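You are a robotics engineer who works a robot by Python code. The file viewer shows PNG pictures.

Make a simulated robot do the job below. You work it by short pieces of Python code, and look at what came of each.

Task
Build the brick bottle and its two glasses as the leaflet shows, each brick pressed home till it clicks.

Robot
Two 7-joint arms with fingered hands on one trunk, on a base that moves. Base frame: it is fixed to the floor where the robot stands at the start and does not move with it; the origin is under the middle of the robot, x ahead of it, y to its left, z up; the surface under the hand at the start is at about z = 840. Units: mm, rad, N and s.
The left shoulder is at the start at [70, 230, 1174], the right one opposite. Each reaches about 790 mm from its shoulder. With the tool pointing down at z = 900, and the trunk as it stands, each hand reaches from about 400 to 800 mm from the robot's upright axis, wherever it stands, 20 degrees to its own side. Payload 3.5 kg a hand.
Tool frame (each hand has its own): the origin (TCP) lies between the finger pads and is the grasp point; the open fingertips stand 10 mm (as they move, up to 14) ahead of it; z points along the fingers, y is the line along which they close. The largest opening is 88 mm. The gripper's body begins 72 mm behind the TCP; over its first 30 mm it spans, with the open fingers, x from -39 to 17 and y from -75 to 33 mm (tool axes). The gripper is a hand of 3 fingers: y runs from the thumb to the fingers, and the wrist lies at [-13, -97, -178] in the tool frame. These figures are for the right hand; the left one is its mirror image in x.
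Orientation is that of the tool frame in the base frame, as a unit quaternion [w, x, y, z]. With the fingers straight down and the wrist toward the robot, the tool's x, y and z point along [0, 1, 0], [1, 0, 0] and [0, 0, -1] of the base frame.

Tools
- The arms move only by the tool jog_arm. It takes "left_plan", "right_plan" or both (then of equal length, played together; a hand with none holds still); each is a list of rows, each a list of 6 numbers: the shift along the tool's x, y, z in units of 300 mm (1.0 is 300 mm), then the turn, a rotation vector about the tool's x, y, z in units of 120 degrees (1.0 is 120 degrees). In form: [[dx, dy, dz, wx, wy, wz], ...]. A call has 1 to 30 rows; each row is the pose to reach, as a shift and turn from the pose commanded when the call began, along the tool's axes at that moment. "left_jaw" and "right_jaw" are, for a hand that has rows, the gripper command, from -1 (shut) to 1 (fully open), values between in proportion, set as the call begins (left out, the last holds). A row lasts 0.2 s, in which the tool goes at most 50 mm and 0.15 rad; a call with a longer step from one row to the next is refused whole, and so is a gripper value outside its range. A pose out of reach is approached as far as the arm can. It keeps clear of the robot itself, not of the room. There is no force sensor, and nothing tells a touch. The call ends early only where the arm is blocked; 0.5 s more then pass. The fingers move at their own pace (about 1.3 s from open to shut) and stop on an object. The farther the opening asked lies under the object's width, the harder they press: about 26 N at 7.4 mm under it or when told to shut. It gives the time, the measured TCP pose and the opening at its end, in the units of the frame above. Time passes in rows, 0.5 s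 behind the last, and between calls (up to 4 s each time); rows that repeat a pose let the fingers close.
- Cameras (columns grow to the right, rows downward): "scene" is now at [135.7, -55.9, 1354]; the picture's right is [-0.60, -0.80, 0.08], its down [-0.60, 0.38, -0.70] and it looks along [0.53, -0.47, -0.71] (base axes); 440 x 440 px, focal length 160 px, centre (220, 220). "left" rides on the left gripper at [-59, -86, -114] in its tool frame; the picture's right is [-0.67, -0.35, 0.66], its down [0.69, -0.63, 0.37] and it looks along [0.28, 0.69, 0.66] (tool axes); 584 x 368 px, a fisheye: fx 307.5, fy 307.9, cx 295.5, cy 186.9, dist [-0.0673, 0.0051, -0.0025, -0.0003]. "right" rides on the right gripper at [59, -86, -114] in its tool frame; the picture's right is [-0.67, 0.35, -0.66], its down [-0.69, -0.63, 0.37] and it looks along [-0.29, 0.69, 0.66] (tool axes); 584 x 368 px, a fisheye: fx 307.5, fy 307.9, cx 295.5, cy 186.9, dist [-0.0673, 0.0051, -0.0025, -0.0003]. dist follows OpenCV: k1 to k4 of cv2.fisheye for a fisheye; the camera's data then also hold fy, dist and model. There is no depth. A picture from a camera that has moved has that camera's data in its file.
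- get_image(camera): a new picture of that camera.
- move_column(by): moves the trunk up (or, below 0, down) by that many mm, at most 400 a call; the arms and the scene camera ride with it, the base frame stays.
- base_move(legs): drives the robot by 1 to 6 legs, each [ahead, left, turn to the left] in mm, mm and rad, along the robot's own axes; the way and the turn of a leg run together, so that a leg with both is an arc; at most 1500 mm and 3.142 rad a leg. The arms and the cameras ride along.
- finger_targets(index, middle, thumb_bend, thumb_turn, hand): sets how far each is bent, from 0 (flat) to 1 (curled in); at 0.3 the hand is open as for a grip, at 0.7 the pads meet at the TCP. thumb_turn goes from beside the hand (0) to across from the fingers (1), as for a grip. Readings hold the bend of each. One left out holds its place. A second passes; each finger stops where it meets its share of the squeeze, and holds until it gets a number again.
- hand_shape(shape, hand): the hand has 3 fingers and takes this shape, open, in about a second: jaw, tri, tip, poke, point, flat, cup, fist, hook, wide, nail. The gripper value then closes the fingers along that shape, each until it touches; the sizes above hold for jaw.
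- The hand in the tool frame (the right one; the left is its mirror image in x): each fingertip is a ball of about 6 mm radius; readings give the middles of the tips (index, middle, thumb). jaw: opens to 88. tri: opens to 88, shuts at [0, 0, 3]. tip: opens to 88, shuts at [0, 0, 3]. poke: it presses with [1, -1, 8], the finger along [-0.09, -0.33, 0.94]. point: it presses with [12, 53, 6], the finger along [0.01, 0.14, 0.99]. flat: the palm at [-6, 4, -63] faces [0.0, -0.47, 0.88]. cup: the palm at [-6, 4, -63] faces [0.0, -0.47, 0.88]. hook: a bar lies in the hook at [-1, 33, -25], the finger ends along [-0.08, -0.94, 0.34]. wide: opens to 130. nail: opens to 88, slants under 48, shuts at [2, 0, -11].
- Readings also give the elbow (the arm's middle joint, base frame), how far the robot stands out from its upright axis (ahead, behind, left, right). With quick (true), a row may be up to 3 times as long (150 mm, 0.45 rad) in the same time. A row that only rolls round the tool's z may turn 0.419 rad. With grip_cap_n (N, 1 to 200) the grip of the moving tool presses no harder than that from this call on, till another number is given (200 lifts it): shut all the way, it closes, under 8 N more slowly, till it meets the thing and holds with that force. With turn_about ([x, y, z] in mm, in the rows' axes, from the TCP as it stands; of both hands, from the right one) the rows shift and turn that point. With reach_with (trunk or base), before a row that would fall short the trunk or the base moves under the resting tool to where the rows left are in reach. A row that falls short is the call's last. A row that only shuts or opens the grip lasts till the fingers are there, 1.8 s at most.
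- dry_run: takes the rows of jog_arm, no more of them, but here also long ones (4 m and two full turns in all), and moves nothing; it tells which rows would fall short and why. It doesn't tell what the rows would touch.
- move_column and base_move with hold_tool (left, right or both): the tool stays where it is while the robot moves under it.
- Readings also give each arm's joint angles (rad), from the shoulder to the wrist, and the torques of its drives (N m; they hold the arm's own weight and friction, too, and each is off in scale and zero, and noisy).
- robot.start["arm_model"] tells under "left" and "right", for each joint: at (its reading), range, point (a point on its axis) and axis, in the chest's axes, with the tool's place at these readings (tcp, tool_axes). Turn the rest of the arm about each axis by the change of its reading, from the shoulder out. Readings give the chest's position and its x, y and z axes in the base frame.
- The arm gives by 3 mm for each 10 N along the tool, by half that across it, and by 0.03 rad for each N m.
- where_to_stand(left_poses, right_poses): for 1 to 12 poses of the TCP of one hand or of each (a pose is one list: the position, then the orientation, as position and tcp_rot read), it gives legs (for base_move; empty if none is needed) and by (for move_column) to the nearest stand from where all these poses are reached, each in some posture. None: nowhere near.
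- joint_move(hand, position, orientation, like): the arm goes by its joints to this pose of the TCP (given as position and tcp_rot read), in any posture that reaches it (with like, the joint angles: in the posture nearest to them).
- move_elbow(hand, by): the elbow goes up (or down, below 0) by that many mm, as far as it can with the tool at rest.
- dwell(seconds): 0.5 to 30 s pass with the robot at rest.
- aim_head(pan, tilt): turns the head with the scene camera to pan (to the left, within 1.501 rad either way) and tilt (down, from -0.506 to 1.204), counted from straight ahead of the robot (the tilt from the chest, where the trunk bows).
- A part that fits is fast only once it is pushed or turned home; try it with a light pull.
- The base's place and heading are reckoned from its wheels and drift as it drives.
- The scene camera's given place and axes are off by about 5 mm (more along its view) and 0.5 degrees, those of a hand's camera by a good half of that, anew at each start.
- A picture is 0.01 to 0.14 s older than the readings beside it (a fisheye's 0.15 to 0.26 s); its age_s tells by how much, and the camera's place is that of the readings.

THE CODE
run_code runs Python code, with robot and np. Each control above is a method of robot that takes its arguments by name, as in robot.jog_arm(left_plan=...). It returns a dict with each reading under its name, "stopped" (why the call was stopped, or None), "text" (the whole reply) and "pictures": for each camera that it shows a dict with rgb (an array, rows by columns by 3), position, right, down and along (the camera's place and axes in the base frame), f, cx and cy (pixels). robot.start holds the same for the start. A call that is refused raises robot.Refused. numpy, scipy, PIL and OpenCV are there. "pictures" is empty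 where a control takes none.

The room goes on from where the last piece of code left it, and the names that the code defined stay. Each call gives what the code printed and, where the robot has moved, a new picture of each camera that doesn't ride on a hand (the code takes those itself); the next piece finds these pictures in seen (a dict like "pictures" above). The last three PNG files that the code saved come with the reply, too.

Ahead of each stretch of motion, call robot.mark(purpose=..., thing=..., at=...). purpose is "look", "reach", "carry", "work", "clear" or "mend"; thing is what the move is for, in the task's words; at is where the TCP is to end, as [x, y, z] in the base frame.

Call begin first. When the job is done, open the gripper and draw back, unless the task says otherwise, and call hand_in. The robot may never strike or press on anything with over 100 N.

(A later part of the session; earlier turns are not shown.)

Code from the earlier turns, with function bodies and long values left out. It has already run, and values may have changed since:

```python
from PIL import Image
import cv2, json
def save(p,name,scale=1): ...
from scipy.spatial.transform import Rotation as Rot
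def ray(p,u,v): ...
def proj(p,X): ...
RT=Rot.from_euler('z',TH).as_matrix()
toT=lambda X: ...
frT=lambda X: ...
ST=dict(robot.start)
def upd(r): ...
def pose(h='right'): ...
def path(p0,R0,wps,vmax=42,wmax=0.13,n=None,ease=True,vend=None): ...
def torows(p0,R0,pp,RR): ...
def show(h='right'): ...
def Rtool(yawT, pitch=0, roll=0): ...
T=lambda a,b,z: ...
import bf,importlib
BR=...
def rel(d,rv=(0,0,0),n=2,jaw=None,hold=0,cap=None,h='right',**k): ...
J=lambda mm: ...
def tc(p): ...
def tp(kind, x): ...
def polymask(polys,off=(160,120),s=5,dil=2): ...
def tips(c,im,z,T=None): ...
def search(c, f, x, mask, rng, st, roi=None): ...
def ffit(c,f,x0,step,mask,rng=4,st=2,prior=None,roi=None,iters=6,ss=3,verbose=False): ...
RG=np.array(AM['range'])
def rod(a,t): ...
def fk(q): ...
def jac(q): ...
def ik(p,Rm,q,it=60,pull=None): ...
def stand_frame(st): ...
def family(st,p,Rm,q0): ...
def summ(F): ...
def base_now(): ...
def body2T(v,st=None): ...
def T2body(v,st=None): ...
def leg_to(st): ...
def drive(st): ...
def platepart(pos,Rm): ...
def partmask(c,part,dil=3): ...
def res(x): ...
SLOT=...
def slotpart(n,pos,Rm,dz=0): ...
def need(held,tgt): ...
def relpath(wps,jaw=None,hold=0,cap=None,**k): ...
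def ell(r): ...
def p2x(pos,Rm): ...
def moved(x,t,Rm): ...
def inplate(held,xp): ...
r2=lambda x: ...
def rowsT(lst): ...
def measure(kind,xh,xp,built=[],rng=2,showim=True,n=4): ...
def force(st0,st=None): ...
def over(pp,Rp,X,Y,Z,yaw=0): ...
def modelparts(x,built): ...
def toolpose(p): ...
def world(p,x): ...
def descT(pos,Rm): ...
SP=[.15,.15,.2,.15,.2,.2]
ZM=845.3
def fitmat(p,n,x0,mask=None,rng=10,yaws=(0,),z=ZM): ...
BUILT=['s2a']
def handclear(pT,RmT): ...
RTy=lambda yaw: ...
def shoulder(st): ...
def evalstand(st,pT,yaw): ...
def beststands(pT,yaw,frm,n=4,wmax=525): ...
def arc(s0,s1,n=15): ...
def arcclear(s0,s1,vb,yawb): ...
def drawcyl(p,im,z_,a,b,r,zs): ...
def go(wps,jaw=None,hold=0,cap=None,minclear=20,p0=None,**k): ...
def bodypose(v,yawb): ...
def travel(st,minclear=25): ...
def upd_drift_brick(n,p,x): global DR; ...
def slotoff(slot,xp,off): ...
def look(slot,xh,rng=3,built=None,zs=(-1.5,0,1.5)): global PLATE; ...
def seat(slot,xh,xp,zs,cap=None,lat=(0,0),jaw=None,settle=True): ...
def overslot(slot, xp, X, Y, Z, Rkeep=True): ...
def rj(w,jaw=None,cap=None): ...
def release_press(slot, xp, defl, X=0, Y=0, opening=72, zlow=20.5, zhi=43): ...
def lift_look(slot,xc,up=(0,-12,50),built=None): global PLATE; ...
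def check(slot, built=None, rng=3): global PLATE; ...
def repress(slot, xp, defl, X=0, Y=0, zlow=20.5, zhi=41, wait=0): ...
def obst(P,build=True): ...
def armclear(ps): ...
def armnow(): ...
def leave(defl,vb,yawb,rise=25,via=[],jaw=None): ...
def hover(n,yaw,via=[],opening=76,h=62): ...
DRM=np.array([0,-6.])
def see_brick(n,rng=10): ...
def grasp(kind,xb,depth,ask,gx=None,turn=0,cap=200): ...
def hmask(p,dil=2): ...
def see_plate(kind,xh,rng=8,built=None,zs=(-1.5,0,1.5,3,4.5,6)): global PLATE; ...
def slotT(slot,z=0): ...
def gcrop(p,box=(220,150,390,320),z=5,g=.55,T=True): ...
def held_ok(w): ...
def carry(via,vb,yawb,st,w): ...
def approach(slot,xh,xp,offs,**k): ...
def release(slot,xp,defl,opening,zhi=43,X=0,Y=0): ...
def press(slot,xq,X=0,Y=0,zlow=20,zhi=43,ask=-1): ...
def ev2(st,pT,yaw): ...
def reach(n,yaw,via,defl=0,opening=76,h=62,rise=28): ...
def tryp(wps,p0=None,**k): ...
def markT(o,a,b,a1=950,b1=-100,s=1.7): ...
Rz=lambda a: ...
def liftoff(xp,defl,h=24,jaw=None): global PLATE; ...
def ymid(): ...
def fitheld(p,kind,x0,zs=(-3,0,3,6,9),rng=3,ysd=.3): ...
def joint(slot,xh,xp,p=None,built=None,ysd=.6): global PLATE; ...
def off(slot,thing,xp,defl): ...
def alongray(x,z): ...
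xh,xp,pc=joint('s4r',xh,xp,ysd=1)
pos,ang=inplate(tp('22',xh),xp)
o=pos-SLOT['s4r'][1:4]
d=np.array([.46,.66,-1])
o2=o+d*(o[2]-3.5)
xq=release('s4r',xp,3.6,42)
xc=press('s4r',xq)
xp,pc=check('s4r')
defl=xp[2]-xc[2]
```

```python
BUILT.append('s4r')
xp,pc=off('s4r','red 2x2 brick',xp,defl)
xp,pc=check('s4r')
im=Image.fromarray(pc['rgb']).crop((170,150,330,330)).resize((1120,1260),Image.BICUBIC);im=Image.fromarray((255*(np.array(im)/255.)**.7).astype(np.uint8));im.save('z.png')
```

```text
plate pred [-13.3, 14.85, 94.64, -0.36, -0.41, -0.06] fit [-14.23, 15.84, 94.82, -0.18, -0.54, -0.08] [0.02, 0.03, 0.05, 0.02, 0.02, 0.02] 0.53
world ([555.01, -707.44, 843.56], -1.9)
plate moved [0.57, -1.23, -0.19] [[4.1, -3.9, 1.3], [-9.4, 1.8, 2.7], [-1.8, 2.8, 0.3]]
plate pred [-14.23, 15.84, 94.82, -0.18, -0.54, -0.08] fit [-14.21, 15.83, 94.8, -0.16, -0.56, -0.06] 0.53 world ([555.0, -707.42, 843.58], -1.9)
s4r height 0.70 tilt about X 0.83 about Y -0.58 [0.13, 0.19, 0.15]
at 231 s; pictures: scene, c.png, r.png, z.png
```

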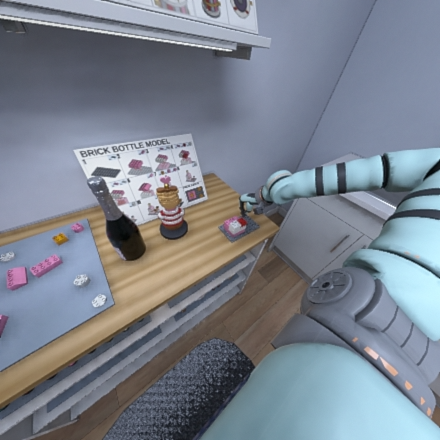

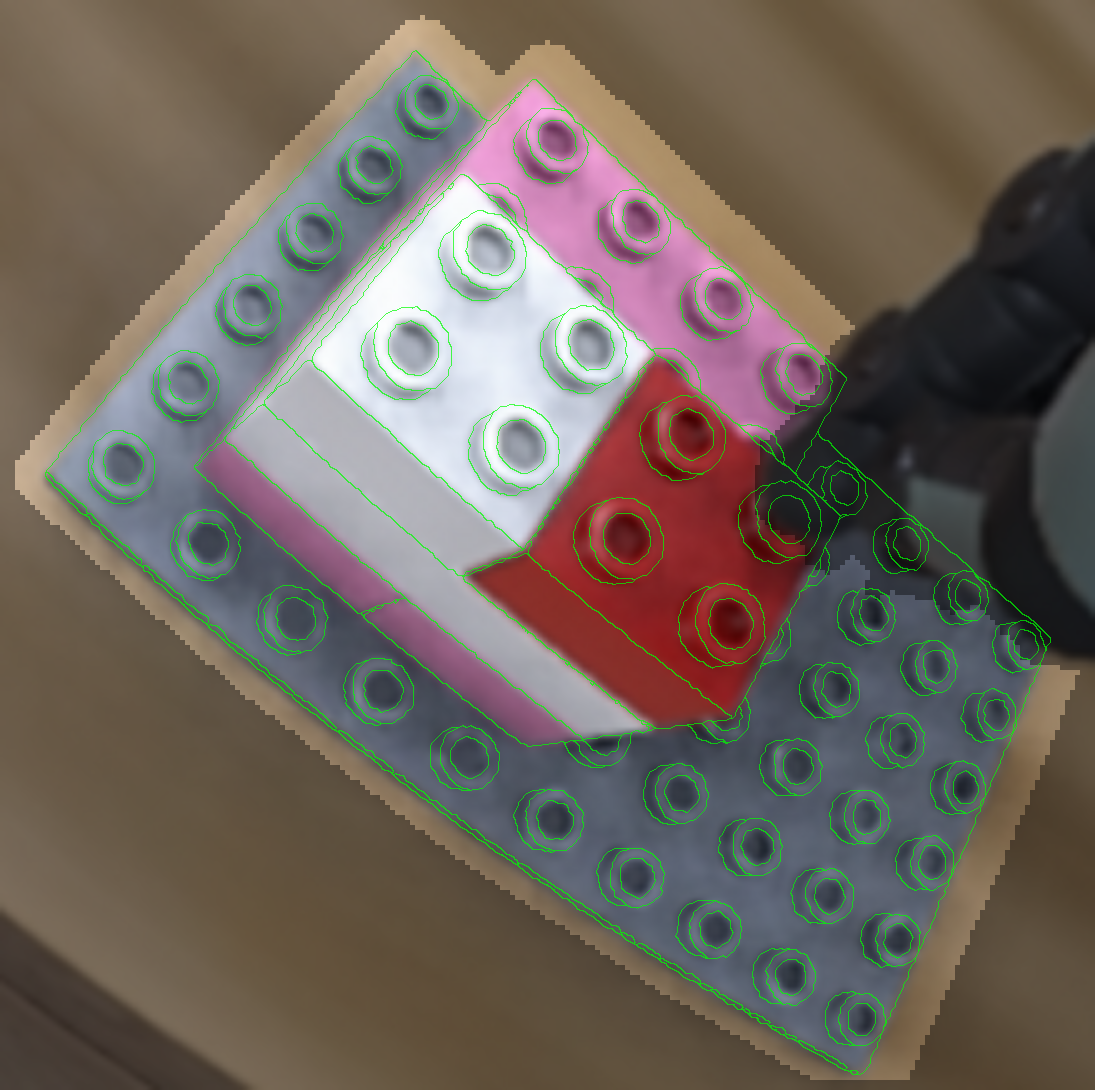

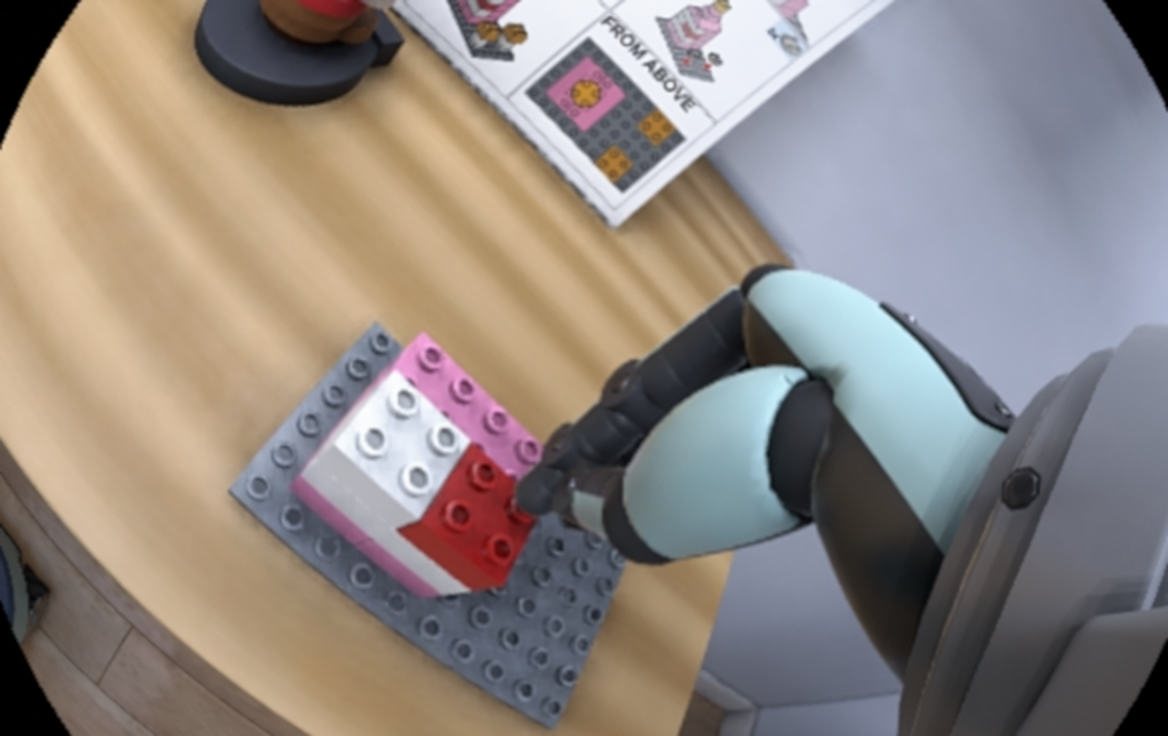

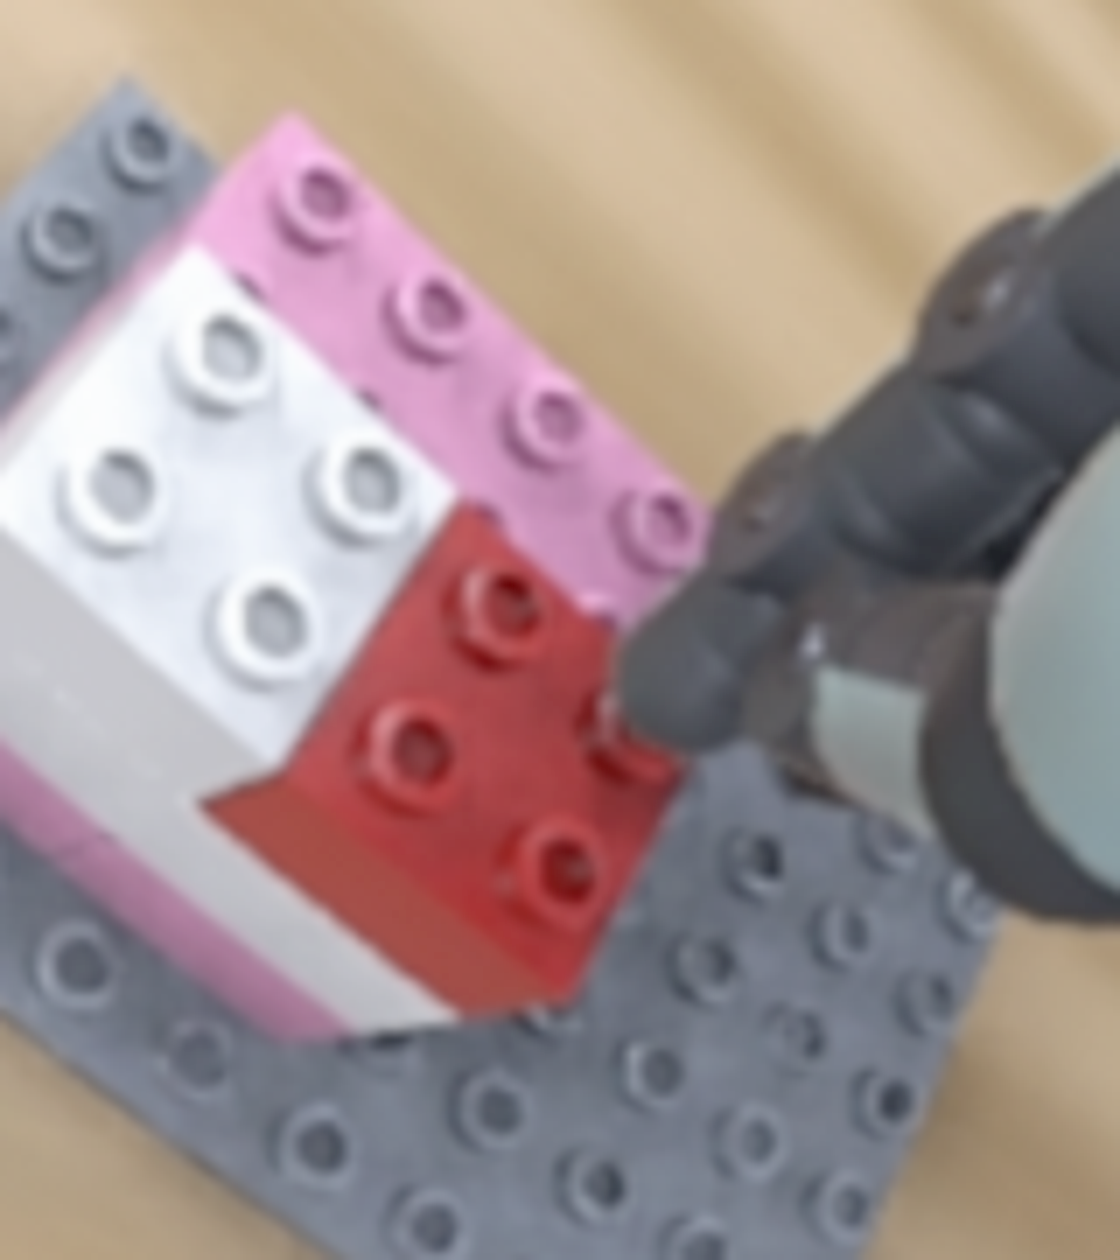

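```python
def topcheck(slot,xp,p,tilt=False,built=None):
    built=[s for s in (BUILT if built is None else built) if s!=slot];c=tc(p);m=hmask(p)
    k,pos,Rk=slotoff(slot,xp,(0,0,0));_,pp,Rp=tp('base',xp)
    # mask the strip along the part's bottom seam
    hx,hy={'24':(16,32),'slope':(16,32)}.get(k,(16,16));mm=m.astype(np.uint8)
    L=np.array([[-hx,-hy,0],[hx,-hy,0],[hx,hy,0],[-hx,hy,0],[-hx,-hy,0]],float);cam=np.array([59,-86,-114.])
    for i in range(4):
        a,b=pos+Rk@L[i],pos+Rk@L[i+1];nrm=Rk@(L[i]+L[i+1])/2
        if nrm@(cam-(a+b)/2)>0:
            uv=np.array([proj(c,q) for q in np.linspace(a,b,8)]).reshape(-1,2);cv2.polylines(mm,[np.round(uv).astype(np.int32)],False,1,7)
    def f(y):
        k,pos,Rk=slotoff(slot,y[:6],(0,0,y[6]));_,pp,Rp=tp('base',y[:6]);tl=[y[7],y[8],0] if tilt else [0,0,0]
        return modelparts(y[:6],built)+[(k,pos,Rp@Rot.from_rotvec(np.radians(tl)).as_matrix()@Rp.T@Rk)]
    y0=list(xp)+[0]+[0,0]*tilt;v=bf.View(c,ray,proj,f(np.array(y0)),mask=mm>0,ss=3,margin=5)
    y,sd=bf.fit([v],lambda y:[f(y)],y0,SP+[.25]+[.6,.8]*tilt,iters=6);print(slot,'top height',r2(y[6:]),r2(sd[6:]));return v
for s in('s4r','s4w'):
    topcheck(s,xp,pc);v=topcheck(s,xp,pc,True)
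```

```text
s4r top height [-0.13] [0.07]
s4r top height [-0.4, -0.37, 0.27] [0.16, 0.23, 0.18]
s4w top height [-0.13] [0.06]
s4w top height [-0.02, 0.34, 0.06] [0.07, 0.11, 0.09]
at 231 s; pictures: none, as the robot has not moved
```

```python
for n,yws in [('P2',(109.3,-70.7,19.3)),('P5',(91.5,1.5))]:
    for yw in yws:
        print(n,yw,beststands([BR[n][1]+3,BR[n][2]-13,860],yw,(125,-268,0),n=3))
print(slotT('s4p',16))
for st in [(100,-300,0),(125,-280,0),(140,-300,0)]: print(st,ev2(st,slotT('s4p',16),88))
```

```text
P2 109.3 [((130, 170, 30), 523, np.float64(0.49), 46, [0.4, 1.0, 0.2, 1.0, 2.4, -2.3, -0.8]), ((110, 145, 40), 519, np.float64(0.48), 45, [0.2, 1.0, 0.5, 1.1, 2.4, -2.4, -0.8]), ((130, 170, 40), 510, np.float64(0.43), 48, [0.1, 1.0, 0.6, 1.1, 2.4, -2.4, -0.7])]
P2 -70.7 [((170, 20, 0), 522, np.float64(0.3), 132, [1.0, -0.1, -0.2, 1.1, 0.5, -2.6, 2.6]), ((170, 45, 0), 512, np.float64(0.33), 136, [1.0, -0.1, -0.1, 1.2, 0.5, -2.5, 2.5]), ((170, 70, 0), 503, np.float64(0.34), 135, [1.0, -0.1, -0.1, 1.2, 0.4, -2.5, 2.4])]
P2 19.3 [((130, -80, 0), 506, np.float64(0.91), 46, [1.6, 0.5, -1.6, 1.2, 1.3, -0.9, 1.2]), ((130, -55, 0), 498, np.float64(0.98), 48, [1.6, 0.6, -1.6, 1.3, 1.3, -0.9, 1.2]), ((110, -55, 0), 517, np.float64(0.93), 59, [1.6, 0.5, -1.6, 1.1, 1.4, -0.9, 1.1])]
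P5 91.5 []
P5 1.5 [((130, 95, 30), 524, np.float64(1.04), 148, [1.4, 0.9, -1.5, 1.1, 1.3, -1.1, 1.5]), ((110, 45, 40), 524, np.float64(1.04), 144, [1.3, 1.1, -1.4, 1.1, 1.3, -1.1, 1.5]), ((150, 170, 20), 521, np.float64(1.06), 148, [1.4, 0.9, -1.5, 1.1, 1.3, -1.0, 1.4])]
[ 571.8 -675.9  898. ]
(100, -300, 0) (np.float64(0.49), 235, [0.6, 0.9, 0.0, 1.4, 2.4, -2.3, -0.5])
(125, -280, 0) (np.float64(0.44), 235, [0.5, 1.0, 0.1, 1.5, 2.4, -2.3, -0.5])
(140, -300, 0) (np.float64(0.45), 235, [0.4, 1.0, 0.0, 1.6, 2.4, -2.2, -0.5])
at 231 s; pictures: none, as the robot has not moved
```

```python
for st in [(160,60),(160,100),(160,140)]:
    vb=[757-st[0],-86-st[1]]
    print(st,vb,ev2((st[0],st[1],0),[757,-86,860],-70.7))
    tryp([bodypose([400,-280,965],-20),bodypose([500,vb[1]-20,945],-50),bodypose([vb[0],vb[1],907],-70.7),bodypose([vb[0],vb[1],858],-70.7)])
```

```text
(160, 60) [597, -146] (np.float64(0.37), 135, [1.0, -0.0, -0.1, 1.1, 0.5, -2.5, 2.4])
14 clear -47 every row is in reach
(160, 100) [597, -186] (np.float64(0.41), 140, [1.0, 0.0, -0.1, 1.2, 0.4, -2.4, 2.3])
14 clear -45 every row is in reach
(160, 140) [597, -226] (np.float64(0.45), 145, [0.9, 0.1, -0.0, 1.3, 0.4, -2.4, 2.2])
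14 clear -45 right hand would fall short: row 8, 9, 10, 11, 12, 13, 14 (row 8: joint 1, 2 at its end (1 is at the shoulder); short by 10.0 mm and 0.035 rad; another posture of the arm reaches the last pose; with reach_with the robot looks for a place from which the rows ar
at 231 s; pictures: scene
```

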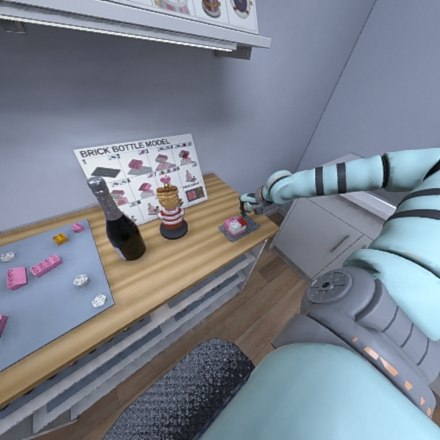

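```python
robot.mark(purpose='reach',thing='pink 2x4 brick',at=list(T(757,-86,859)))
go([(T(528,-640,960),Rtool(-6)),bodypose([398,-230,962],-18)],jaw=J(72))
travel((160,72,0))
hover('P2',-70.7,via=[(T(640,-120,948),Rtool(-45))],opening=72)
xb,pb=see_brick('P2')
```

```text
rows 7 clear 68 elbow [ 338.4 -678.1 1331.9]
right t=233.5 pos [ 323.3 -643.6  961.9] T [ 521.8 -496.4  961.9] yawT -17.4 z-axis [   -0.    -9. -1000.] open 71.6 q [-0.665, 2.55, 0.73, 2.436, 1.361, -1.196, 2.429] base [27.1, -294.5, -0.343]
leg [35.258, 339.976, -0.002] now [156.2  61.3  -0.1]
arc clear 34
Traceback (most recent call last):
  File "code109", line 5, in <module>
    hover('P2',-70.7,via=[(T(640,-120,948),Rtool(-45))],opening=72)
    ~~~~~^^^^^^^^^^^^^^^^^^^^^^^^^^^^^^^^^^^^^^^^^^^^^^^^^^^^^^^^^^
  File "code57", line 17, in hover
    go(w,jaw=J(opening));upd(robot.dwell(seconds=.5));print('arm clear',armnow())
    ~~^^^^^^^^^^^^^^^^^^
  File "code47", line 14, in go
    if cl<minclear or not txt.startswith('every row'): raise RuntimeError('clear %.0f; %s'%(cl,txt))
                                                       ^^^^^^^^^^^^^^^^^^^^^^^^^^^^^^^^^^^^^^^^^^^^^
RuntimeError: clear 85; right hand would fall short: row 3, 4, 5, 6, 7, 8, 9 (row 3: joint 1, 2 at its end (1 is at the shoulder); short by 20.0 mm and 0.105 rad; another posture of the arm reaches the last pose; with reach_with the robot looks for a place from which the rows are in reach)
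right fingertips at the last pose, as now bent (base frame): [[689.0, -383.0, 903.0], [674.0, -383.0, 904.0], [683.0, -298.0, 905.0]]
at 236 s; pictures: scene
```

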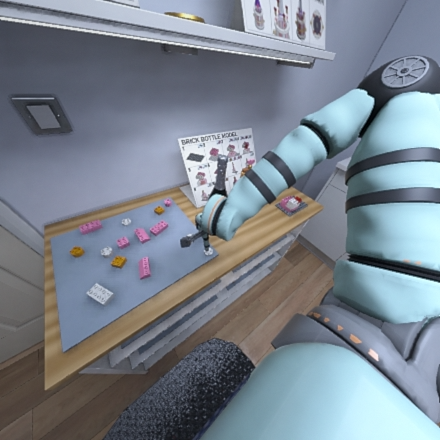

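```python
tg=(frT([BR['P2'][1]+DRM[0],BR['P2'][2]+DRM[1],ZM+62]),Rtool(-70.7))
print(RG.round(2).tolist())
for via in [[(T(640,-90,948),Rtool(-18)),(T(730,-80,935),Rtool(-35))],[(T(600,-50,948),Rtool(-10)),(T(700,-40,935),Rtool(-30))],[(T(620,-110,935),Rtool(-5)),(T(740,-88,925),Rtool(-15))],[(T(560,-60,940),Rtool(-17)),(T(660,-20,930),Rtool(-30))],[(T(680,-120,948),Rtool(-18)),(T(757,-88,925),Rtool(-20))]]:
    tryp(via+[tg])
```

```text
[[-1.15, 2.97], [-0.4, 2.57], [-2.57, 2.57], [0.03, 2.51], [-2.86, 2.86], [-2.86, 2.86], [-3.0, 3.0]]
12 clear 98 right hand would fall short: row 2, 3, 4, 5, 6, 7, 8, 9, 10, 11, 12 (row 2: joint 1, 2 at its end (1 is at the shoulder); short by 7.0 mm and 0.0 rad; another posture of the arm reaches the last pose; with reach_with the robot looks for a place from which the 
13 clear 108 right hand would fall short: row 2, 3, 4, 5, 6, 7, 8, 9, 10, 11, 12, 13 (row 2: joint 1, 2 at its end (1 is at the shoulder); short by 9.0 mm and 0.0 rad; another posture of the arm reaches the last pose; with reach_with the robot looks for a place from which 
15 clear 98 right hand would fall short: row 3, 4, 5, 6, 7, 8, 9, 10, 11, 12, 13, 14, 15 (row 3: joint 1, 2 at its end (1 is at the shoulder); short by 30.0 mm and 0.052 rad; another posture of the arm reaches the last pose; with reach_with the robot looks for a place fro
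13 clear 109 right hand would fall short: row 2, 3, 4, 5, 6, 7, 8, 9, 10, 11, 12, 13 (row 2: joint 1, 2 at its end (1 is at the shoulder); short by 9.0 mm and 0.0 rad; another posture of the arm reaches the last pose; with reach_with the robot looks for a place from which 
14 clear 86 right hand would fall short: row 3, 4, 5, 6, 7, 8, 9, 10, 11, 12, 13, 14 (row 3: joint 1, 2 at its end (1 is at the shoulder); short by 24.0 mm and 0.0 rad; another posture of the arm reaches the last pose; with reach_with the robot looks for a place from whic
at 236 s; pictures: scene
```

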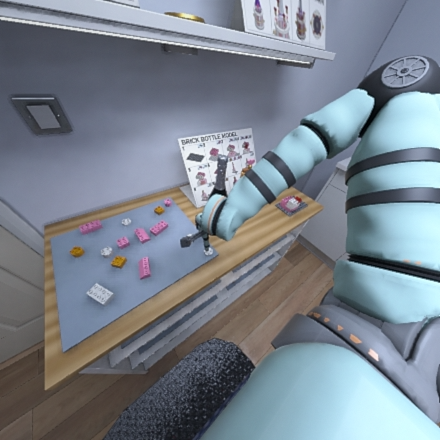

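```python
upd(robot.move_elbow(hand='right',by=-260));show();print(toT(ST['right_elbow']))
hover('P2',-70.7,via=[(T(640,-120,948),Rtool(-42))],opening=72)
xb,pb=see_brick('P2')
```

```text
right t=237.3 pos [ 465.2 -342.   962.1] T [ 553.4 -164.6  962.1] yawT -17.9 z-axis [   -1.    -7. -1000.] open 71.6 q [-1.161, 2.393, 1.241, 2.414, 1.421, -1.522, 2.374] base [167.6, 4.7, -0.347]
[ 375.3 -391.1 1265.8]
Traceback (most recent call last):
  File "code111", line 3, in <module>
    hover('P2',-70.7,via=[(T(640,-120,948),Rtool(-42))],opening=72)
    ~~~~~^^^^^^^^^^^^^^^^^^^^^^^^^^^^^^^^^^^^^^^^^^^^^^^^^^^^^^^^^^
  File "code57", line 17, in hover
    go(w,jaw=J(opening));upd(robot.dwell(seconds=.5));print('arm clear',armnow())
    ~~^^^^^^^^^^^^^^^^^^
  File "code47", line 14, in go
    if cl<minclear or not txt.startswith('every row'): raise RuntimeError('clear %.0f; %s'%(cl,txt))
                                                       ^^^^^^^^^^^^^^^^^^^^^^^^^^^^^^^^^^^^^^^^^^^^^
RuntimeError: clear 85; right hand would fall short: row 3, 4, 5, 6, 7, 8, 9 (row 3: joint 1, 2 at its end (1 is at the shoulder); short by 30.0 mm and 0.122 rad; another posture of the arm reaches the last pose; with reach_with the robot looks for a place from which the rows are in reach)
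right fingertips at the last pose, as now bent (base frame): [[691.0, -380.0, 903.0], [676.0, -380.0, 904.0], [686.0, -295.0, 905.0]]
at 237 s; pictures: scene
```

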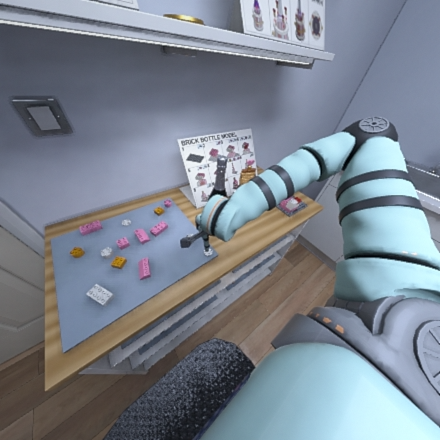

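```python
def jl(q0,q1,n=25,verbose=True):
    out=[]
    for f in np.linspace(0,1,n):
        q=q0+(q1-q0)*f;p_,R_,ps,_=fk(q);C=np.array(ST['chest axes']);P=toT(p_@C+ST['chest position']);RmT=RT.T@(C.T@R_)
        out.append((P,handclear(P,RmT),armclear(toT(ps@C+ST['chest position']))))
    if verbose:
        for P,h,a in out[::3]: print(P.round(),round(h),round(a))
    return out
q0=np.array(ST['right_joint angles']);st=tuple(base_now())
F=family(st,tg[0]+[0,0,25],tg[1],[1.0,0,-.1,1.2,.4,-2.4,2.3])
F.sort(key=lambda f:-f[2])
for f in F[::6]:
    o=jl(q0,f[0],verbose=False);print(f[0].round(2),round(f[2],2),'min hand',round(min(x[1] for x in o)),'arm',round(min(x[2] for x in o)),'zmin',round(min(x[0][2] for x in o)))
_=jl(q0,F[0][0])
import time,random
t0=time.time();res=[];p,Rm=pose();rng=np.random.default_rng(0)
while time.time()-t0<40:
    via=[(T(rng.uniform(480,640),rng.uniform(-380,-120),rng.uniform(900,1080)),Rtool(rng.uniform(-45,25))),(T(rng.uniform(600,760),rng.uniform(-190,-60),rng.uniform(915,1000)),Rtool(rng.uniform(-55,0)))]
    pp_,RR_=path(p,Rm,via+[tg])
    if len(pp_)>22 or min(handclear(toT(a),RT.T@b) for a,b in zip(pp_,RR_))<25: continue
    ok=robot.dry_run(right_plan=torows(p,Rm,pp_,RR_))['text'].startswith('every');res.append((ok,len(pp_),via))
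good=sorted([r for r in res if r[0]],key=lambda r:r[1]);print(len(res),len(good))
for r in good[:6]: print(r[1],[(toT(v[0]).round().tolist(),descT(*v)[1]) for v in r[2]])
```

```text
[ 1.1 -0.1  0.1  1.2  0.3 -2.6  2.3] 0.26 min hand -48 arm -43 zmin 836
[ 1.1 -0.1  0.   1.2  0.5 -2.7  2.4] 0.17 min hand -45 arm -39 zmin 837
[ 1.2 -0.3  0.4  1.2 -0.2 -2.3  1.9] 0.08 min hand -52 arm -47 zmin 831
[ 552. -162.  964.] 91 198
[ 631. -316. 1091.] 6 147
[ 608. -479. 1177.] 63 169
[ 543. -608. 1161.] 124 192
[ 512. -660. 1053.] 111 152
[ 553. -613.  923.] 38 75
[ 644. -478.  844.] -30 6
[ 730. -287.  850.] -45 19
[762. -83. 932.] 134 199
84 0
at 237 s; pictures: scene
```

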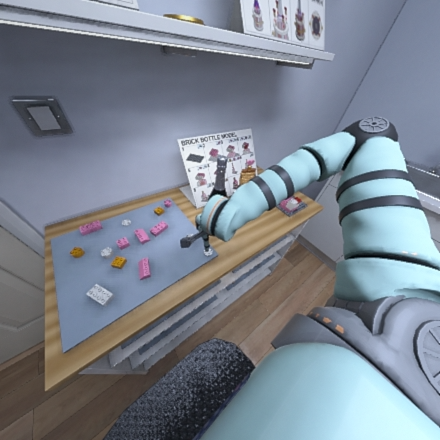

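```python
p,Rm=pose();print(T2body(toT(p)))
def dr(wps):
    pp_,RR_=path(p,Rm,wps);t=robot.dry_run(right_plan=torows(p,Rm,pp_,RR_))['text'];return len(pp_),t.split('\n')[0][:60] if t.startswith('every') else t[t.find('(row'):][:70]
for sb in(160,220,280,340):
    vb=[758-165,-87-sb]
    for via in([],[bodypose([410,-360,955],-15)],[bodypose([410,-430,955],-10)],[bodypose([410,-430,955],-5),bodypose([540,vb[1],940],-25)]):
        print(sb,len(via),dr(via+[bodypose([vb[0],vb[1],907],-70.7),bodypose([vb[0],vb[1],858],-70.7)]))
```

```text
[ 397.8 -224.8  962.1]
160 0 (11, '(row 3: joint 1, 2 at its end (1 is at the shoulder); short by 7.0 mm ')
160 1 (14, '(row 9: joint 1, 2 at its end (1 is at the shoulder); short by 33.0 mm')
160 1 (17, '(row 12: joint 1, 2 at its end (1 is at the shoulder); short by 33.0 m')
160 2 (20, '(row 12: joint 1, 2 at its end (1 is at the shoulder); short by 26.0 m')
220 0 (11, '(row 4: joint 1, 2 at its end (1 is at the shoulder); short by 4.0 mm ')
220 1 (14, '(row 9: joint 1, 2 at its end (1 is at the shoulder); short by 12.0 mm')
220 1 (16, '(row 11: joint 1, 2 at its end (1 is at the shoulder); short by 5.0 mm')
220 2 (19, '(row 12: joint 1, 2 at its end (1 is at the shoulder); short by 12.0 m')
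280 0 (11, '(row 6: joint 1, 2 at its end (1 is at the shoulder); short by 24.0 mm')
280 1 (14, '(row 10: joint 1, 2 at its end (1 is at the shoulder); short by 23.0 m')
280 1 (16, '(row 12: joint 1, 2 at its end (1 is at the shoulder); short by 20.0 m')
280 2 (18, '(row 12: joint 1, 2 at its end (1 is at the shoulder); short by 6.0 mm')
340 0 (12, '(row 8: joint 1, 2 at its end (1 is at the shoulder); short by 26.0 mm')
340 1 (14, '(row 10: joint 1, 2 at its end (1 is at the shoulder); short by 10.0 m')
340 1 (16, '(row 12: joint 1, 2 at its end (1 is at the shoulder); short by 8.0 mm')
340 2 (18, '(row 13: joint 1, 2 at its end (1 is at the shoulder); short by 7.0 mm')
at 237 s; pictures: scene
```

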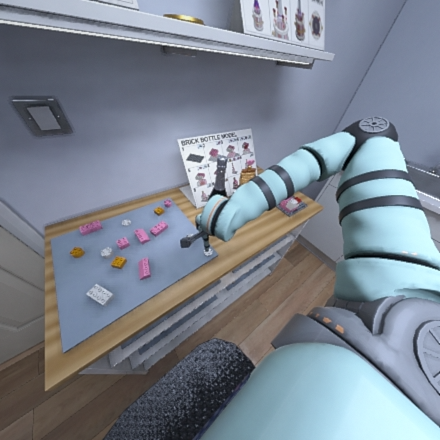

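```python
q0=np.array(ST['right_joint angles']);_,_,ps,ax=fk(q0);print(ps.round(),ax[0].round(2),ST['chest position'],np.round(ST['chest axes'],2))
st=tuple(base_now())
def follow(q,wps):
    cp,cR=stand_frame(st);pp_,RR_=path(p,Rm,wps,vmax=10,wmax=.04)
    for a,b in zip(pp_,RR_): q,e=ik(cR.T@(a-cp),cR.T@b,q,30)
    return q,e
for vb in [(400,-300,960),(400,-350,960),(400,-400,960),(400,-450,960),(430,-350,960),(430,-400,960),(370,-300,960),(350,-250,960),(400,-300,900),(400,-300,1050)]:
  for yw in(-18,20):
    w=bodypose(list(vb),yw);q,e=follow(q0,[w]);F=family(st,w[0],w[1],q)
    if F: Q=np.array([f[0] for f in F]);print(vb,yw,q.round(2)[:4],'q2 range',Q[:,1].min().round(2),Q[:,1].max().round(2),'q1',Q[:,0].min().round(2),Q[:,0].max().round(2))
```

```text
[[  37. -171.    1.]
 [  19. -235.   13.]
 [  60. -304.   53.]
 [ 182. -453.  145.]
 [ 232. -378.  113.]
 [ 280. -207.   34.]
 [ 317. -217.   -5.]] [-0.  -0.9  0.3] [184.2, 0.8, 1146.9] [[ 0.9 -0.3 -0.1]
 [ 0.3  0.9  0. ]
 [ 0.1 -0.1  1. ]]
(400, -300, 960) -18 [-1.1  2.1  1.1  2.4] q2 range 2.15 2.54 q1 -1.15 -0.38
(400, -300, 960) 20 [-1.1  2.   1.1  2.3] q2 range 1.99 2.54 q1 -1.15 -0.25
(400, -350, 960) -18 [-1.1  2.   1.1  2.3] q2 range 1.99 2.5 q1 -1.15 -0.24
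(400, -350, 960) 20 [-1.1  1.9  1.1  2.2] q2 range 0.47 1.88 q1 -1.15 0.39
(400, -400, 960) -18 [-1.1  1.9  1.1  2.2] q2 range 0.48 1.87 q1 -1.15 0.36
(400, -400, 960) 20 [-1.1  1.8  1.   2.1] q2 range 0.5 1.8 q1 -1.15 0.4
(400, -450, 960) -18 [-1.1  1.8  1.   2.1] q2 range 0.39 1.78 q1 -1.15 0.45
(400, -450, 960) 20 [-1.1  1.8  1.   1.9] q2 range 0.55 1.76 q1 -1.13 0.41
(430, -350, 960) -18 [-1.1  2.1  1.1  2.2] q2 range 2.08 2.5 q1 -1.15 -0.37
(430, -350, 960) 20 [-1.1  2.   1.   2.1] q2 range 1.98 2.47 q1 -1.15 -0.29
(430, -400, 960) -18 [-1.1  2.   1.1  2.1] q2 range 1.97 2.53 q1 -1.15 -0.26
(430, -400, 960) 20 [-1.1  1.9  1.   2. ] q2 range 0.47 1.91 q1 -1.15 0.49
(370, -300, 960) -18 [-1.1  2.1  1.1  2.5] q2 range 2.08 2.09 q1 -1.15 -0.98
(370, -300, 960) 20 [-1.1  1.9  1.1  2.4] q2 range 0.46 1.89 q1 -1.15 0.33
(350, -250, 960) 20 [-1.1  2.   1.1  2.5] q2 range 2.0 2.0 q1 -1.15 -1.15
(400, -300, 900) -18 [-1.1  2.3  0.9  2.3] q2 range 2.29 2.51 q1 -1.15 -0.77
(400, -300, 900) 20 [-1.1  2.1  0.8  2.2] q2 range 2.12 2.53 q1 -1.15 -0.61
(400, -300, 1050) -18 [-1.   2.   1.3  2.3] q2 range 2.05 2.54 q1 -1.09 0.08
(400, -300, 1050) 20 [-1.1  1.9  1.4  2.2] q2 range 0.79 1.9 q1 -1.09 0.6
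at 237 s; pictures: none, as the robot has not moved
```

```python
for vb,yw in [([398,-225,962],-18),([410,-150,965],-18),([430,-120,975],-25),([450,-130,975],-30),([400,-130,990],-15)]:
    w=bodypose(vb,yw);F=family(st,w[0],w[1],[1.35,.97,-1.16,2.4,1.6,-2.2,2.5]);print(vb,yw,len(F))
    F.sort(key=lambda f:f[0][1])
    for f in F[::max(1,len(F)//4)]:
        o=jl(q0,f[0],verbose=False);P=np.array([x[0] for x in o]);A,B=P[0],P[-1];u=(B-A)/max(np.linalg.norm(B-A),1e-6);tt=np.clip((P-A)@u,0,np.linalg.norm(B-A));dev=np.linalg.norm(P-A-tt[:,None]*u,axis=1).max()
        print('  ',f[0].round(2),'mg',round(f[2],2),'hand',round(min(x[1] for x in o)),'arm',round(min(x[2] for x in o)),'z',round(P[:,2].min()),'dev',round(dev),'mid',P[12].round())
```

```text
[398, -225, 962] -18 0
[410, -150, 965] -18 29
   [ 2.6  0.7 -2.5  2.4  1.3 -0.9  2.8] mg 0.03 hand 16 arm 142 z 927 dev 137 mid [ 593. -154.  968.]
   [ 2.4  0.9 -2.3  2.4  1.4 -1.3  2.7] mg 0.1 hand 16 arm 142 z 946 dev 150 mid [ 586. -226.  969.]
   [ 2.2  1.  -2.1  2.4  1.5 -1.5  2.7] mg 0.1 hand 16 arm 143 z 953 dev 157 mid [ 579. -259.  974.]
   [ 2.   1.1 -1.8  2.4  1.5 -1.7  2.7] mg 0.09 hand 17 arm 144 z 956 dev 165 mid [ 571. -285.  979.]
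   [ 1.7  1.1 -1.6  2.4  1.6 -1.9  2.7] mg 0.09 hand 20 arm 145 z 956 dev 175 mid [ 561. -311.  985.]
[430, -120, 975] -25 24
   [ 2.7  0.5 -2.5  2.2  1.6 -0.8  2.7] mg 0.04 hand 13 arm 125 z 923 dev 162 mid [ 600. -121.  974.]
   [ 2.4  0.8 -2.2  2.3  1.6 -1.3  2.8] mg 0.25 hand 8 arm 122 z 951 dev 155 mid [ 597. -216.  971.]
   [ 1.5  0.9 -1.2  2.3  1.9 -2.4  2.9] mg 0.06 hand 17 arm 114 z 951 dev 206 mid [ 555. -345.  985.]
   [ 1.7  0.9 -1.4  2.3  1.8 -2.2  2.9] mg 0.13 hand 12 arm 121 z 955 dev 194 mid [ 566. -327.  984.]
[450, -130, 975] -30 23
   [ 2.6  0.5 -2.5  2.2  1.6 -0.9  2.7] mg 0.06 hand 9 arm 114 z 919 dev 151 mid [ 601. -147.  960.]
   [ 2.4  0.8 -2.2  2.2  1.7 -1.3  2.7] mg 0.27 hand 3 arm 111 z 943 dev 161 mid [ 600. -226.  963.]
   [ 2.1  0.9 -2.   2.2  1.7 -1.6  2.8] mg 0.23 hand -1 arm 109 z 953 dev 175 mid [ 593. -275.  971.]
   [ 2.   0.9 -1.8  2.2  1.7 -1.7  2.8] mg 0.21 hand -1 arm 108 z 954 dev 182 mid [ 588. -294.  975.]
   [ 1.7  0.9 -1.5  2.2  1.8 -2.1  2.9] mg 0.14 hand 1 arm 107 z 953 dev 199 mid [ 574. -332.  983.]
[400, -130, 990] -15 29
   [ 2.7  0.6 -2.5  2.4  1.3 -0.8  2.7] mg 0.03 hand 17 arm 144 z 949 dev 143 mid [ 594. -124.  992.]
   [ 2.5  0.9 -2.2  2.4  1.5 -1.3  2.7] mg 0.09 hand 19 arm 145 z 964 dev 144 mid [ 588. -210.  987.]
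   [ 1.4  1.  -1.1  2.4  1.9 -2.4  2.8] mg 0.08 hand 34 arm 133 z 964 dev 188 mid [ 545. -327.  997.]
   [ 1.6  1.1 -1.3  2.4  1.8 -2.1  2.7] mg 0.08 hand 31 arm 141 z 964 dev 178 mid [ 555. -312.  997.]
   [ 1.9  1.1 -1.6  2.4  1.7 -1.9  2.7] mg 0.07 hand 26 arm 148 z 964 dev 167 mid [ 566. -290.  996.]
at 237 s; pictures: none, as the robot has not moved
```

```python
print(ev2((160,190,0),[758,-87,860],-70.7))
robot.mark(purpose='reach',thing='pink 2x4 brick',at=list(T(757,-86,859)))
travel((160,190,0));st=tuple(base_now());q0=np.array(ST['right_joint angles']);C=[]
for vb,yw in [([450,-160,975],-30),([480,-200,975],-35),([510,-220,975],-45),([480,-160,975],-35),([540,-240,970],-50)]:
    w=bodypose(vb,yw);F=family(st,w[0],w[1],[1.35,.7,-1.16,2.2,1.4,-2.2,2.5]);print(vb,yw,len(F))
    for f in sorted([f for f in F if f[2]>.15],key=lambda f:f[0][0])[::4]:
        o=jl(q0,f[0],verbose=False);P=np.array([x[0] for x in o]);A,B=P[0],P[-1];u=(B-A)/max(np.linalg.norm(B-A),1e-6);tt=np.clip((P-A)@u,0,np.linalg.norm(B-A));dev=np.linalg.norm(P-A-tt[:,None]*u,axis=1).max()
        print('  ',f[0].round(2),'mg',round(f[2],2),'hand',round(min(x[1] for x in o)),'arm',round(min(x[2] for x in o)),'z',round(P[:,2].min()),'dev',round(dev),'mid',P[12].round())
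```

```text
(np.float64(0.53), 144, [0.9, 0.1, 0.0, 1.3, 0.4, -2.3, 2.1])
leg [3.711, 128.931, 0.002] now [158.4 193.6  -0. ]
arc clear 88
[450, -160, 975] -30 25
   [ 1.5  1.  -1.2  2.2  1.8 -2.3  2.8] mg 0.17 hand 50 arm 148 z 955 dev 208 mid [ 563. -224.  993.]
   [ 1.7  1.1 -1.5  2.2  1.8 -2.   2.8] mg 0.23 hand 49 arm 161 z 956 dev 195 mid [ 575. -203.  988.]
   [ 2.   1.  -1.8  2.2  1.7 -1.8  2.7] mg 0.27 hand 49 arm 174 z 954 dev 182 mid [ 584. -176.  980.]
   [ 2.2  1.  -2.1  2.2  1.6 -1.5  2.7] mg 0.27 hand 54 arm 176 z 948 dev 169 mid [ 593. -140.  969.]
   [ 2.4  0.8 -2.4  2.2  1.6 -1.2  2.7] mg 0.22 hand 61 arm 170 z 936 dev 156 mid [599. -89. 958.]
[480, -200, 975] -35 27
   [ 1.2  1.  -0.8  2.1  1.9 -2.6  2.8] mg 0.18 hand 34 arm 156 z 953 dev 243 mid [ 555. -267. 1007.]
   [ 1.4  1.1 -1.1  2.1  1.8 -2.3  2.7] mg 0.28 hand 34 arm 155 z 957 dev 226 mid [ 568. -249. 1004.]
   [ 1.5  1.1 -1.3  2.1  1.7 -2.1  2.7] mg 0.32 hand 34 arm 159 z 956 dev 215 mid [ 576. -235.  999.]
   [ 1.8  1.1 -1.6  2.2  1.7 -1.9  2.6] mg 0.35 hand 35 arm 161 z 952 dev 202 mid [ 584. -215.  989.]
   [ 2.   1.1 -1.9  2.1  1.6 -1.6  2.6] mg 0.36 hand 38 arm 162 z 944 dev 189 mid [ 591. -189.  975.]
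   [ 2.3  1.  -2.2  2.1  1.6 -1.3  2.6] mg 0.32 hand 45 arm 164 z 932 dev 175 mid [ 598. -150.  958.]
[510, -220, 975] -45 26
   [ 1.3  1.  -1.   2.   1.9 -2.5  2.9] mg 0.16 hand 13 arm 130 z 951 dev 255 mid [ 570. -280. 1009.]
   [ 1.4  1.1 -1.2  2.   1.8 -2.3  2.8] mg 0.22 hand 12 arm 133 z 951 dev 242 mid [ 578. -266. 1003.]
   [ 1.7  1.1 -1.5  2.   1.8 -2.   2.7] mg 0.28 hand 16 arm 135 z 946 dev 227 mid [ 587. -246.  992.]
   [ 1.9  1.1 -1.8  2.   1.7 -1.8  2.7] mg 0.32 hand 20 arm 137 z 937 dev 212 mid [ 594. -222.  976.]
   [ 2.2  1.  -2.1  2.   1.7 -1.5  2.6] mg 0.37 hand 27 arm 140 z 922 dev 196 mid [ 600. -188.  955.]
   [ 2.4  0.9 -2.4  2.   1.7 -1.2  2.6] mg 0.15 hand 37 arm 145 z 903 dev 179 mid [ 603. -138.  932.]
[480, -160, 975] -35 25
   [ 1.5  1.  -1.2  2.1  1.8 -2.3  2.8] mg 0.17 hand 32 arm 146 z 949 dev 224 mid [ 573. -241.  992.]
   [ 1.7  1.  -1.5  2.1  1.8 -2.   2.8] mg 0.23 hand 34 arm 156 z 949 dev 209 mid [ 584. -217.  985.]
   [ 2.   1.  -1.8  2.1  1.7 -1.7  2.7] mg 0.28 hand 37 arm 158 z 945 dev 194 mid [ 594. -189.  974.]
   [ 2.2  0.9 -2.1  2.1  1.7 -1.5  2.7] mg 0.32 hand 43 arm 159 z 938 dev 179 mid [ 602. -150.  961.]
   [ 2.4  0.8 -2.4  2.1  1.7 -1.2  2.6] mg 0.2 hand 52 arm 162 z 923 dev 164 mid [607. -96. 947.]
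[540, -240, 970] -50 26
   [ 1.2  0.9 -0.8  1.8  1.8 -2.6  2.8] mg 0.18 hand -12 arm 100 z 943 dev 285 mid [ 571. -314. 1017.]
   [ 1.4  1.  -1.1  1.9  1.8 -2.3  2.7] mg 0.26 hand -12 arm 105 z 944 dev 264 mid [ 584. -294. 1008.]
   [ 1.5  1.1 -1.3  1.9  1.8 -2.1  2.7] mg 0.31 hand -8 arm 108 z 940 dev 249 mid [ 591. -279.  998.]
   [ 1.8  1.1 -1.7  1.9  1.8 -1.9  2.6] mg 0.35 hand -2 arm 111 z 930 dev 232 mid [ 597. -257.  980.]
   [ 2.   1.  -2.   1.9  1.8 -1.6  2.6] mg 0.39 hand 8 arm 116 z 915 dev 215 mid [ 603. -227.  958.]
   [ 2.2  0.9 -2.3  1.8  1.8 -1.3  2.6] mg 0.28 hand 19 arm 122 z 893 dev 198 mid [ 606. -184.  931.]
at 239 s; pictures: scene
```

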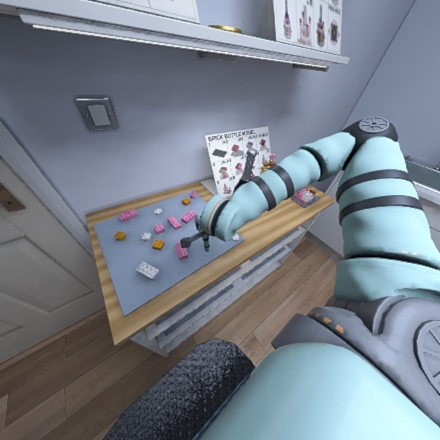

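```python
w=bodypose([450,-150,985],-24);F=family(st,w[0],w[1],[2.0,1.0,-1.8,2.2,1.7,-1.8,2.7]);f=min(F,key=lambda f:abs(f[0][0]-2.05));o=jl(q0,f[0],verbose=False);print(f[0],min(x[1] for x in o))
qq=Rot.from_matrix(w[1]).as_quat()
upd(robot.joint_move(hand='right',position=list(map(float,w[0])),orientation=[float(qq[3])]+list(map(float,qq[:3])),like=list(map(float,f[0]))));show()
hover('P2',-70.7,via=[(T(700,-30,950),Rtool(-45))],opening=72)
xb,pb=see_brick('P2')
```

```text
[ 2.   1.  -1.8  2.3  1.7 -1.7  2.6] 51.10732258867815
right t=243.8 pos [ 587.6 -164.1  985. ] T [608.5  44.2 985. ] yawT -24.0 z-axis [    1.    -2. -1000.] open 71.6 q [2.051, 1.042, -1.824, 2.276, 1.67, -1.684, 2.655] base [214.5, 128.4, -0.345]
rows 9 clear 128 elbow [ 511.4 -156.6 1216.9]
right t=245.9 pos [ 683.9 -338.2  906.8] T [758.  -87.1 906.8] yawT -70.8 z-axis [   -8.     2. -1000.] open 71.6 q [1.806, 0.867, -1.932, 1.417, 1.861, -1.691, 2.719] base [214.5, 128.4, -0.345]
arm clear 156
P2 pred [0.41, 0.09, 61.71, -0.13, -0.01, 0.42] fit [-3.24, -2.2, 62.04, 0.69, -0.01, 0.42] [0.05, 0.07, 0.13, 0.05] 0.72
drift [  0.4 -14.7]
at 246 s; pictures: scene, r.png, c.png
```

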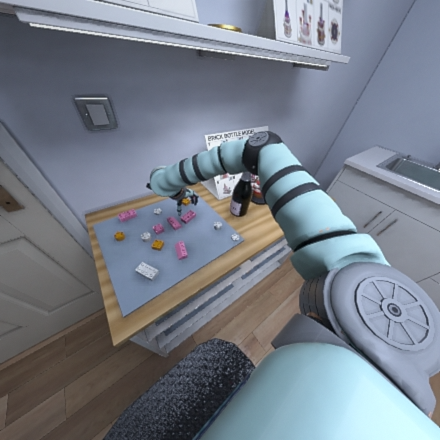

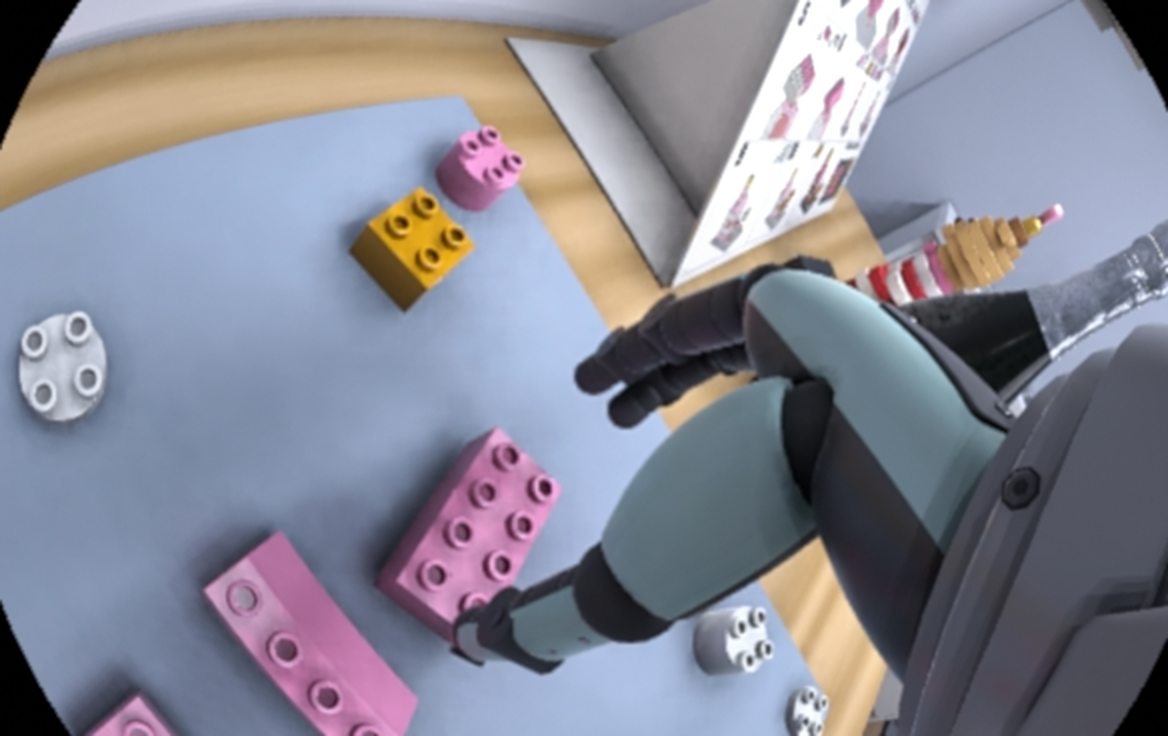

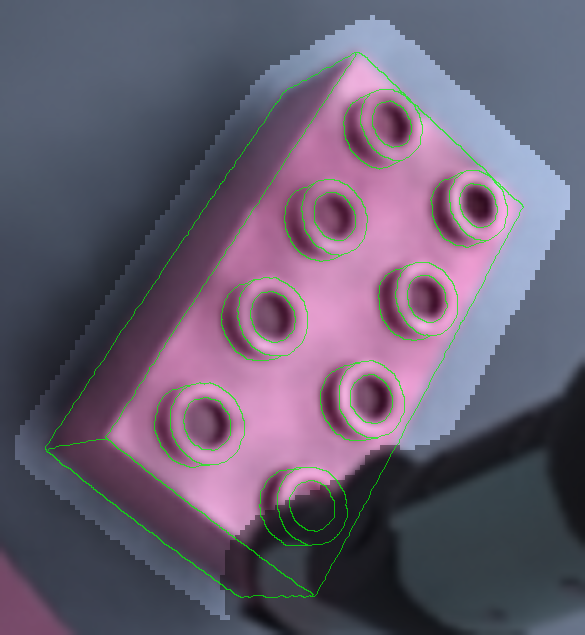

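```python
xh=grasp('24',xb,13.5,0,cap=8);held_ok(63.6)
robot.mark(purpose='carry',thing='pink 2x4 brick',at=list(frT(slotT('s4p',17))))
p,Rm=pose()
via=[(p+[0,0,45],Rm),(T(715,-80,945),Rtool(-45)),(T(630,-100,958),Rtool(5)),(T(570,-160,962),Rtool(50))]
tryp(via+[bodypose([395,-420,965],88)])
carry(via,[395,-420,965],88,(130,-275,0),63.6)
del BR['P2']
xh,xp,pc=see_plate('24',xh+[0,-2,2,0,0,0],rng=12,zs=(-3,3));save(pc,'r.png',2)
```

```text
right t=248.6 pos [ 679.6 -338.2  859.4] T [753.9 -88.6 859.4] yawT -71.3 z-axis [    2.     6. -1000.] open 58.6 q [1.716, 0.827, -1.941, 1.388, 1.772, -1.614, 2.749] base [214.5, 128.4, -0.345]
z before 859.3 [[4.8, 38.0, 3.3], [-9.1, 37.1, 2.9], [0.2, -35.8, 2.7]] [0.42, 0.42, 0.45, 0.99]
25 clear 46 every row is in reach
rows 25 clear 46 elbow [ 275.2 -348.2 1104.7]
right t=255.4 pos [ 442.6 -400.6  962.7] T [ 552.  -227.4  962.7] yawT 87.6 z-axis [    1.    -6. -1000.] open 60.5 q [0.25, 1.445, 0.035, 1.677, 2.684, -1.885, -0.71] base [214.5, 128.4, -0.345]
leg [-28.428, -468.348, 0.0] now [ 137.8 -266.    -0.1]
arc clear 48
right t=259.2 pos [ 265.9 -823.7  963. ] T [ 528.7 -685.3  963. ] yawT 87.5 z-axis [    3.    -7. -1000.] open 58.7 q [0.248, 1.445, 0.035, 1.681, 2.681, -1.881, -0.709] base [39.8, -296.8, -0.346]
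held [0.36, -1.58, 13.42, 0.27, 0.18, -1.24] [0.1, 0.16, 0.15, 0.08, 0.13, 0.16] 0.87 ymid -1.4
plate pred [-27.31, -21.73, 119.86, 89.36, -0.11, -0.06] fit [-27.39, -21.71, 119.2, 89.45, -0.03, 0.34] [0.03, 0.03, 0.1, 0.03, 0.05, 0.05] 0.66
world ([555.08, -707.41, 844.24], -2.0)
at 259 s; pictures: scene, c.png, r.png
```

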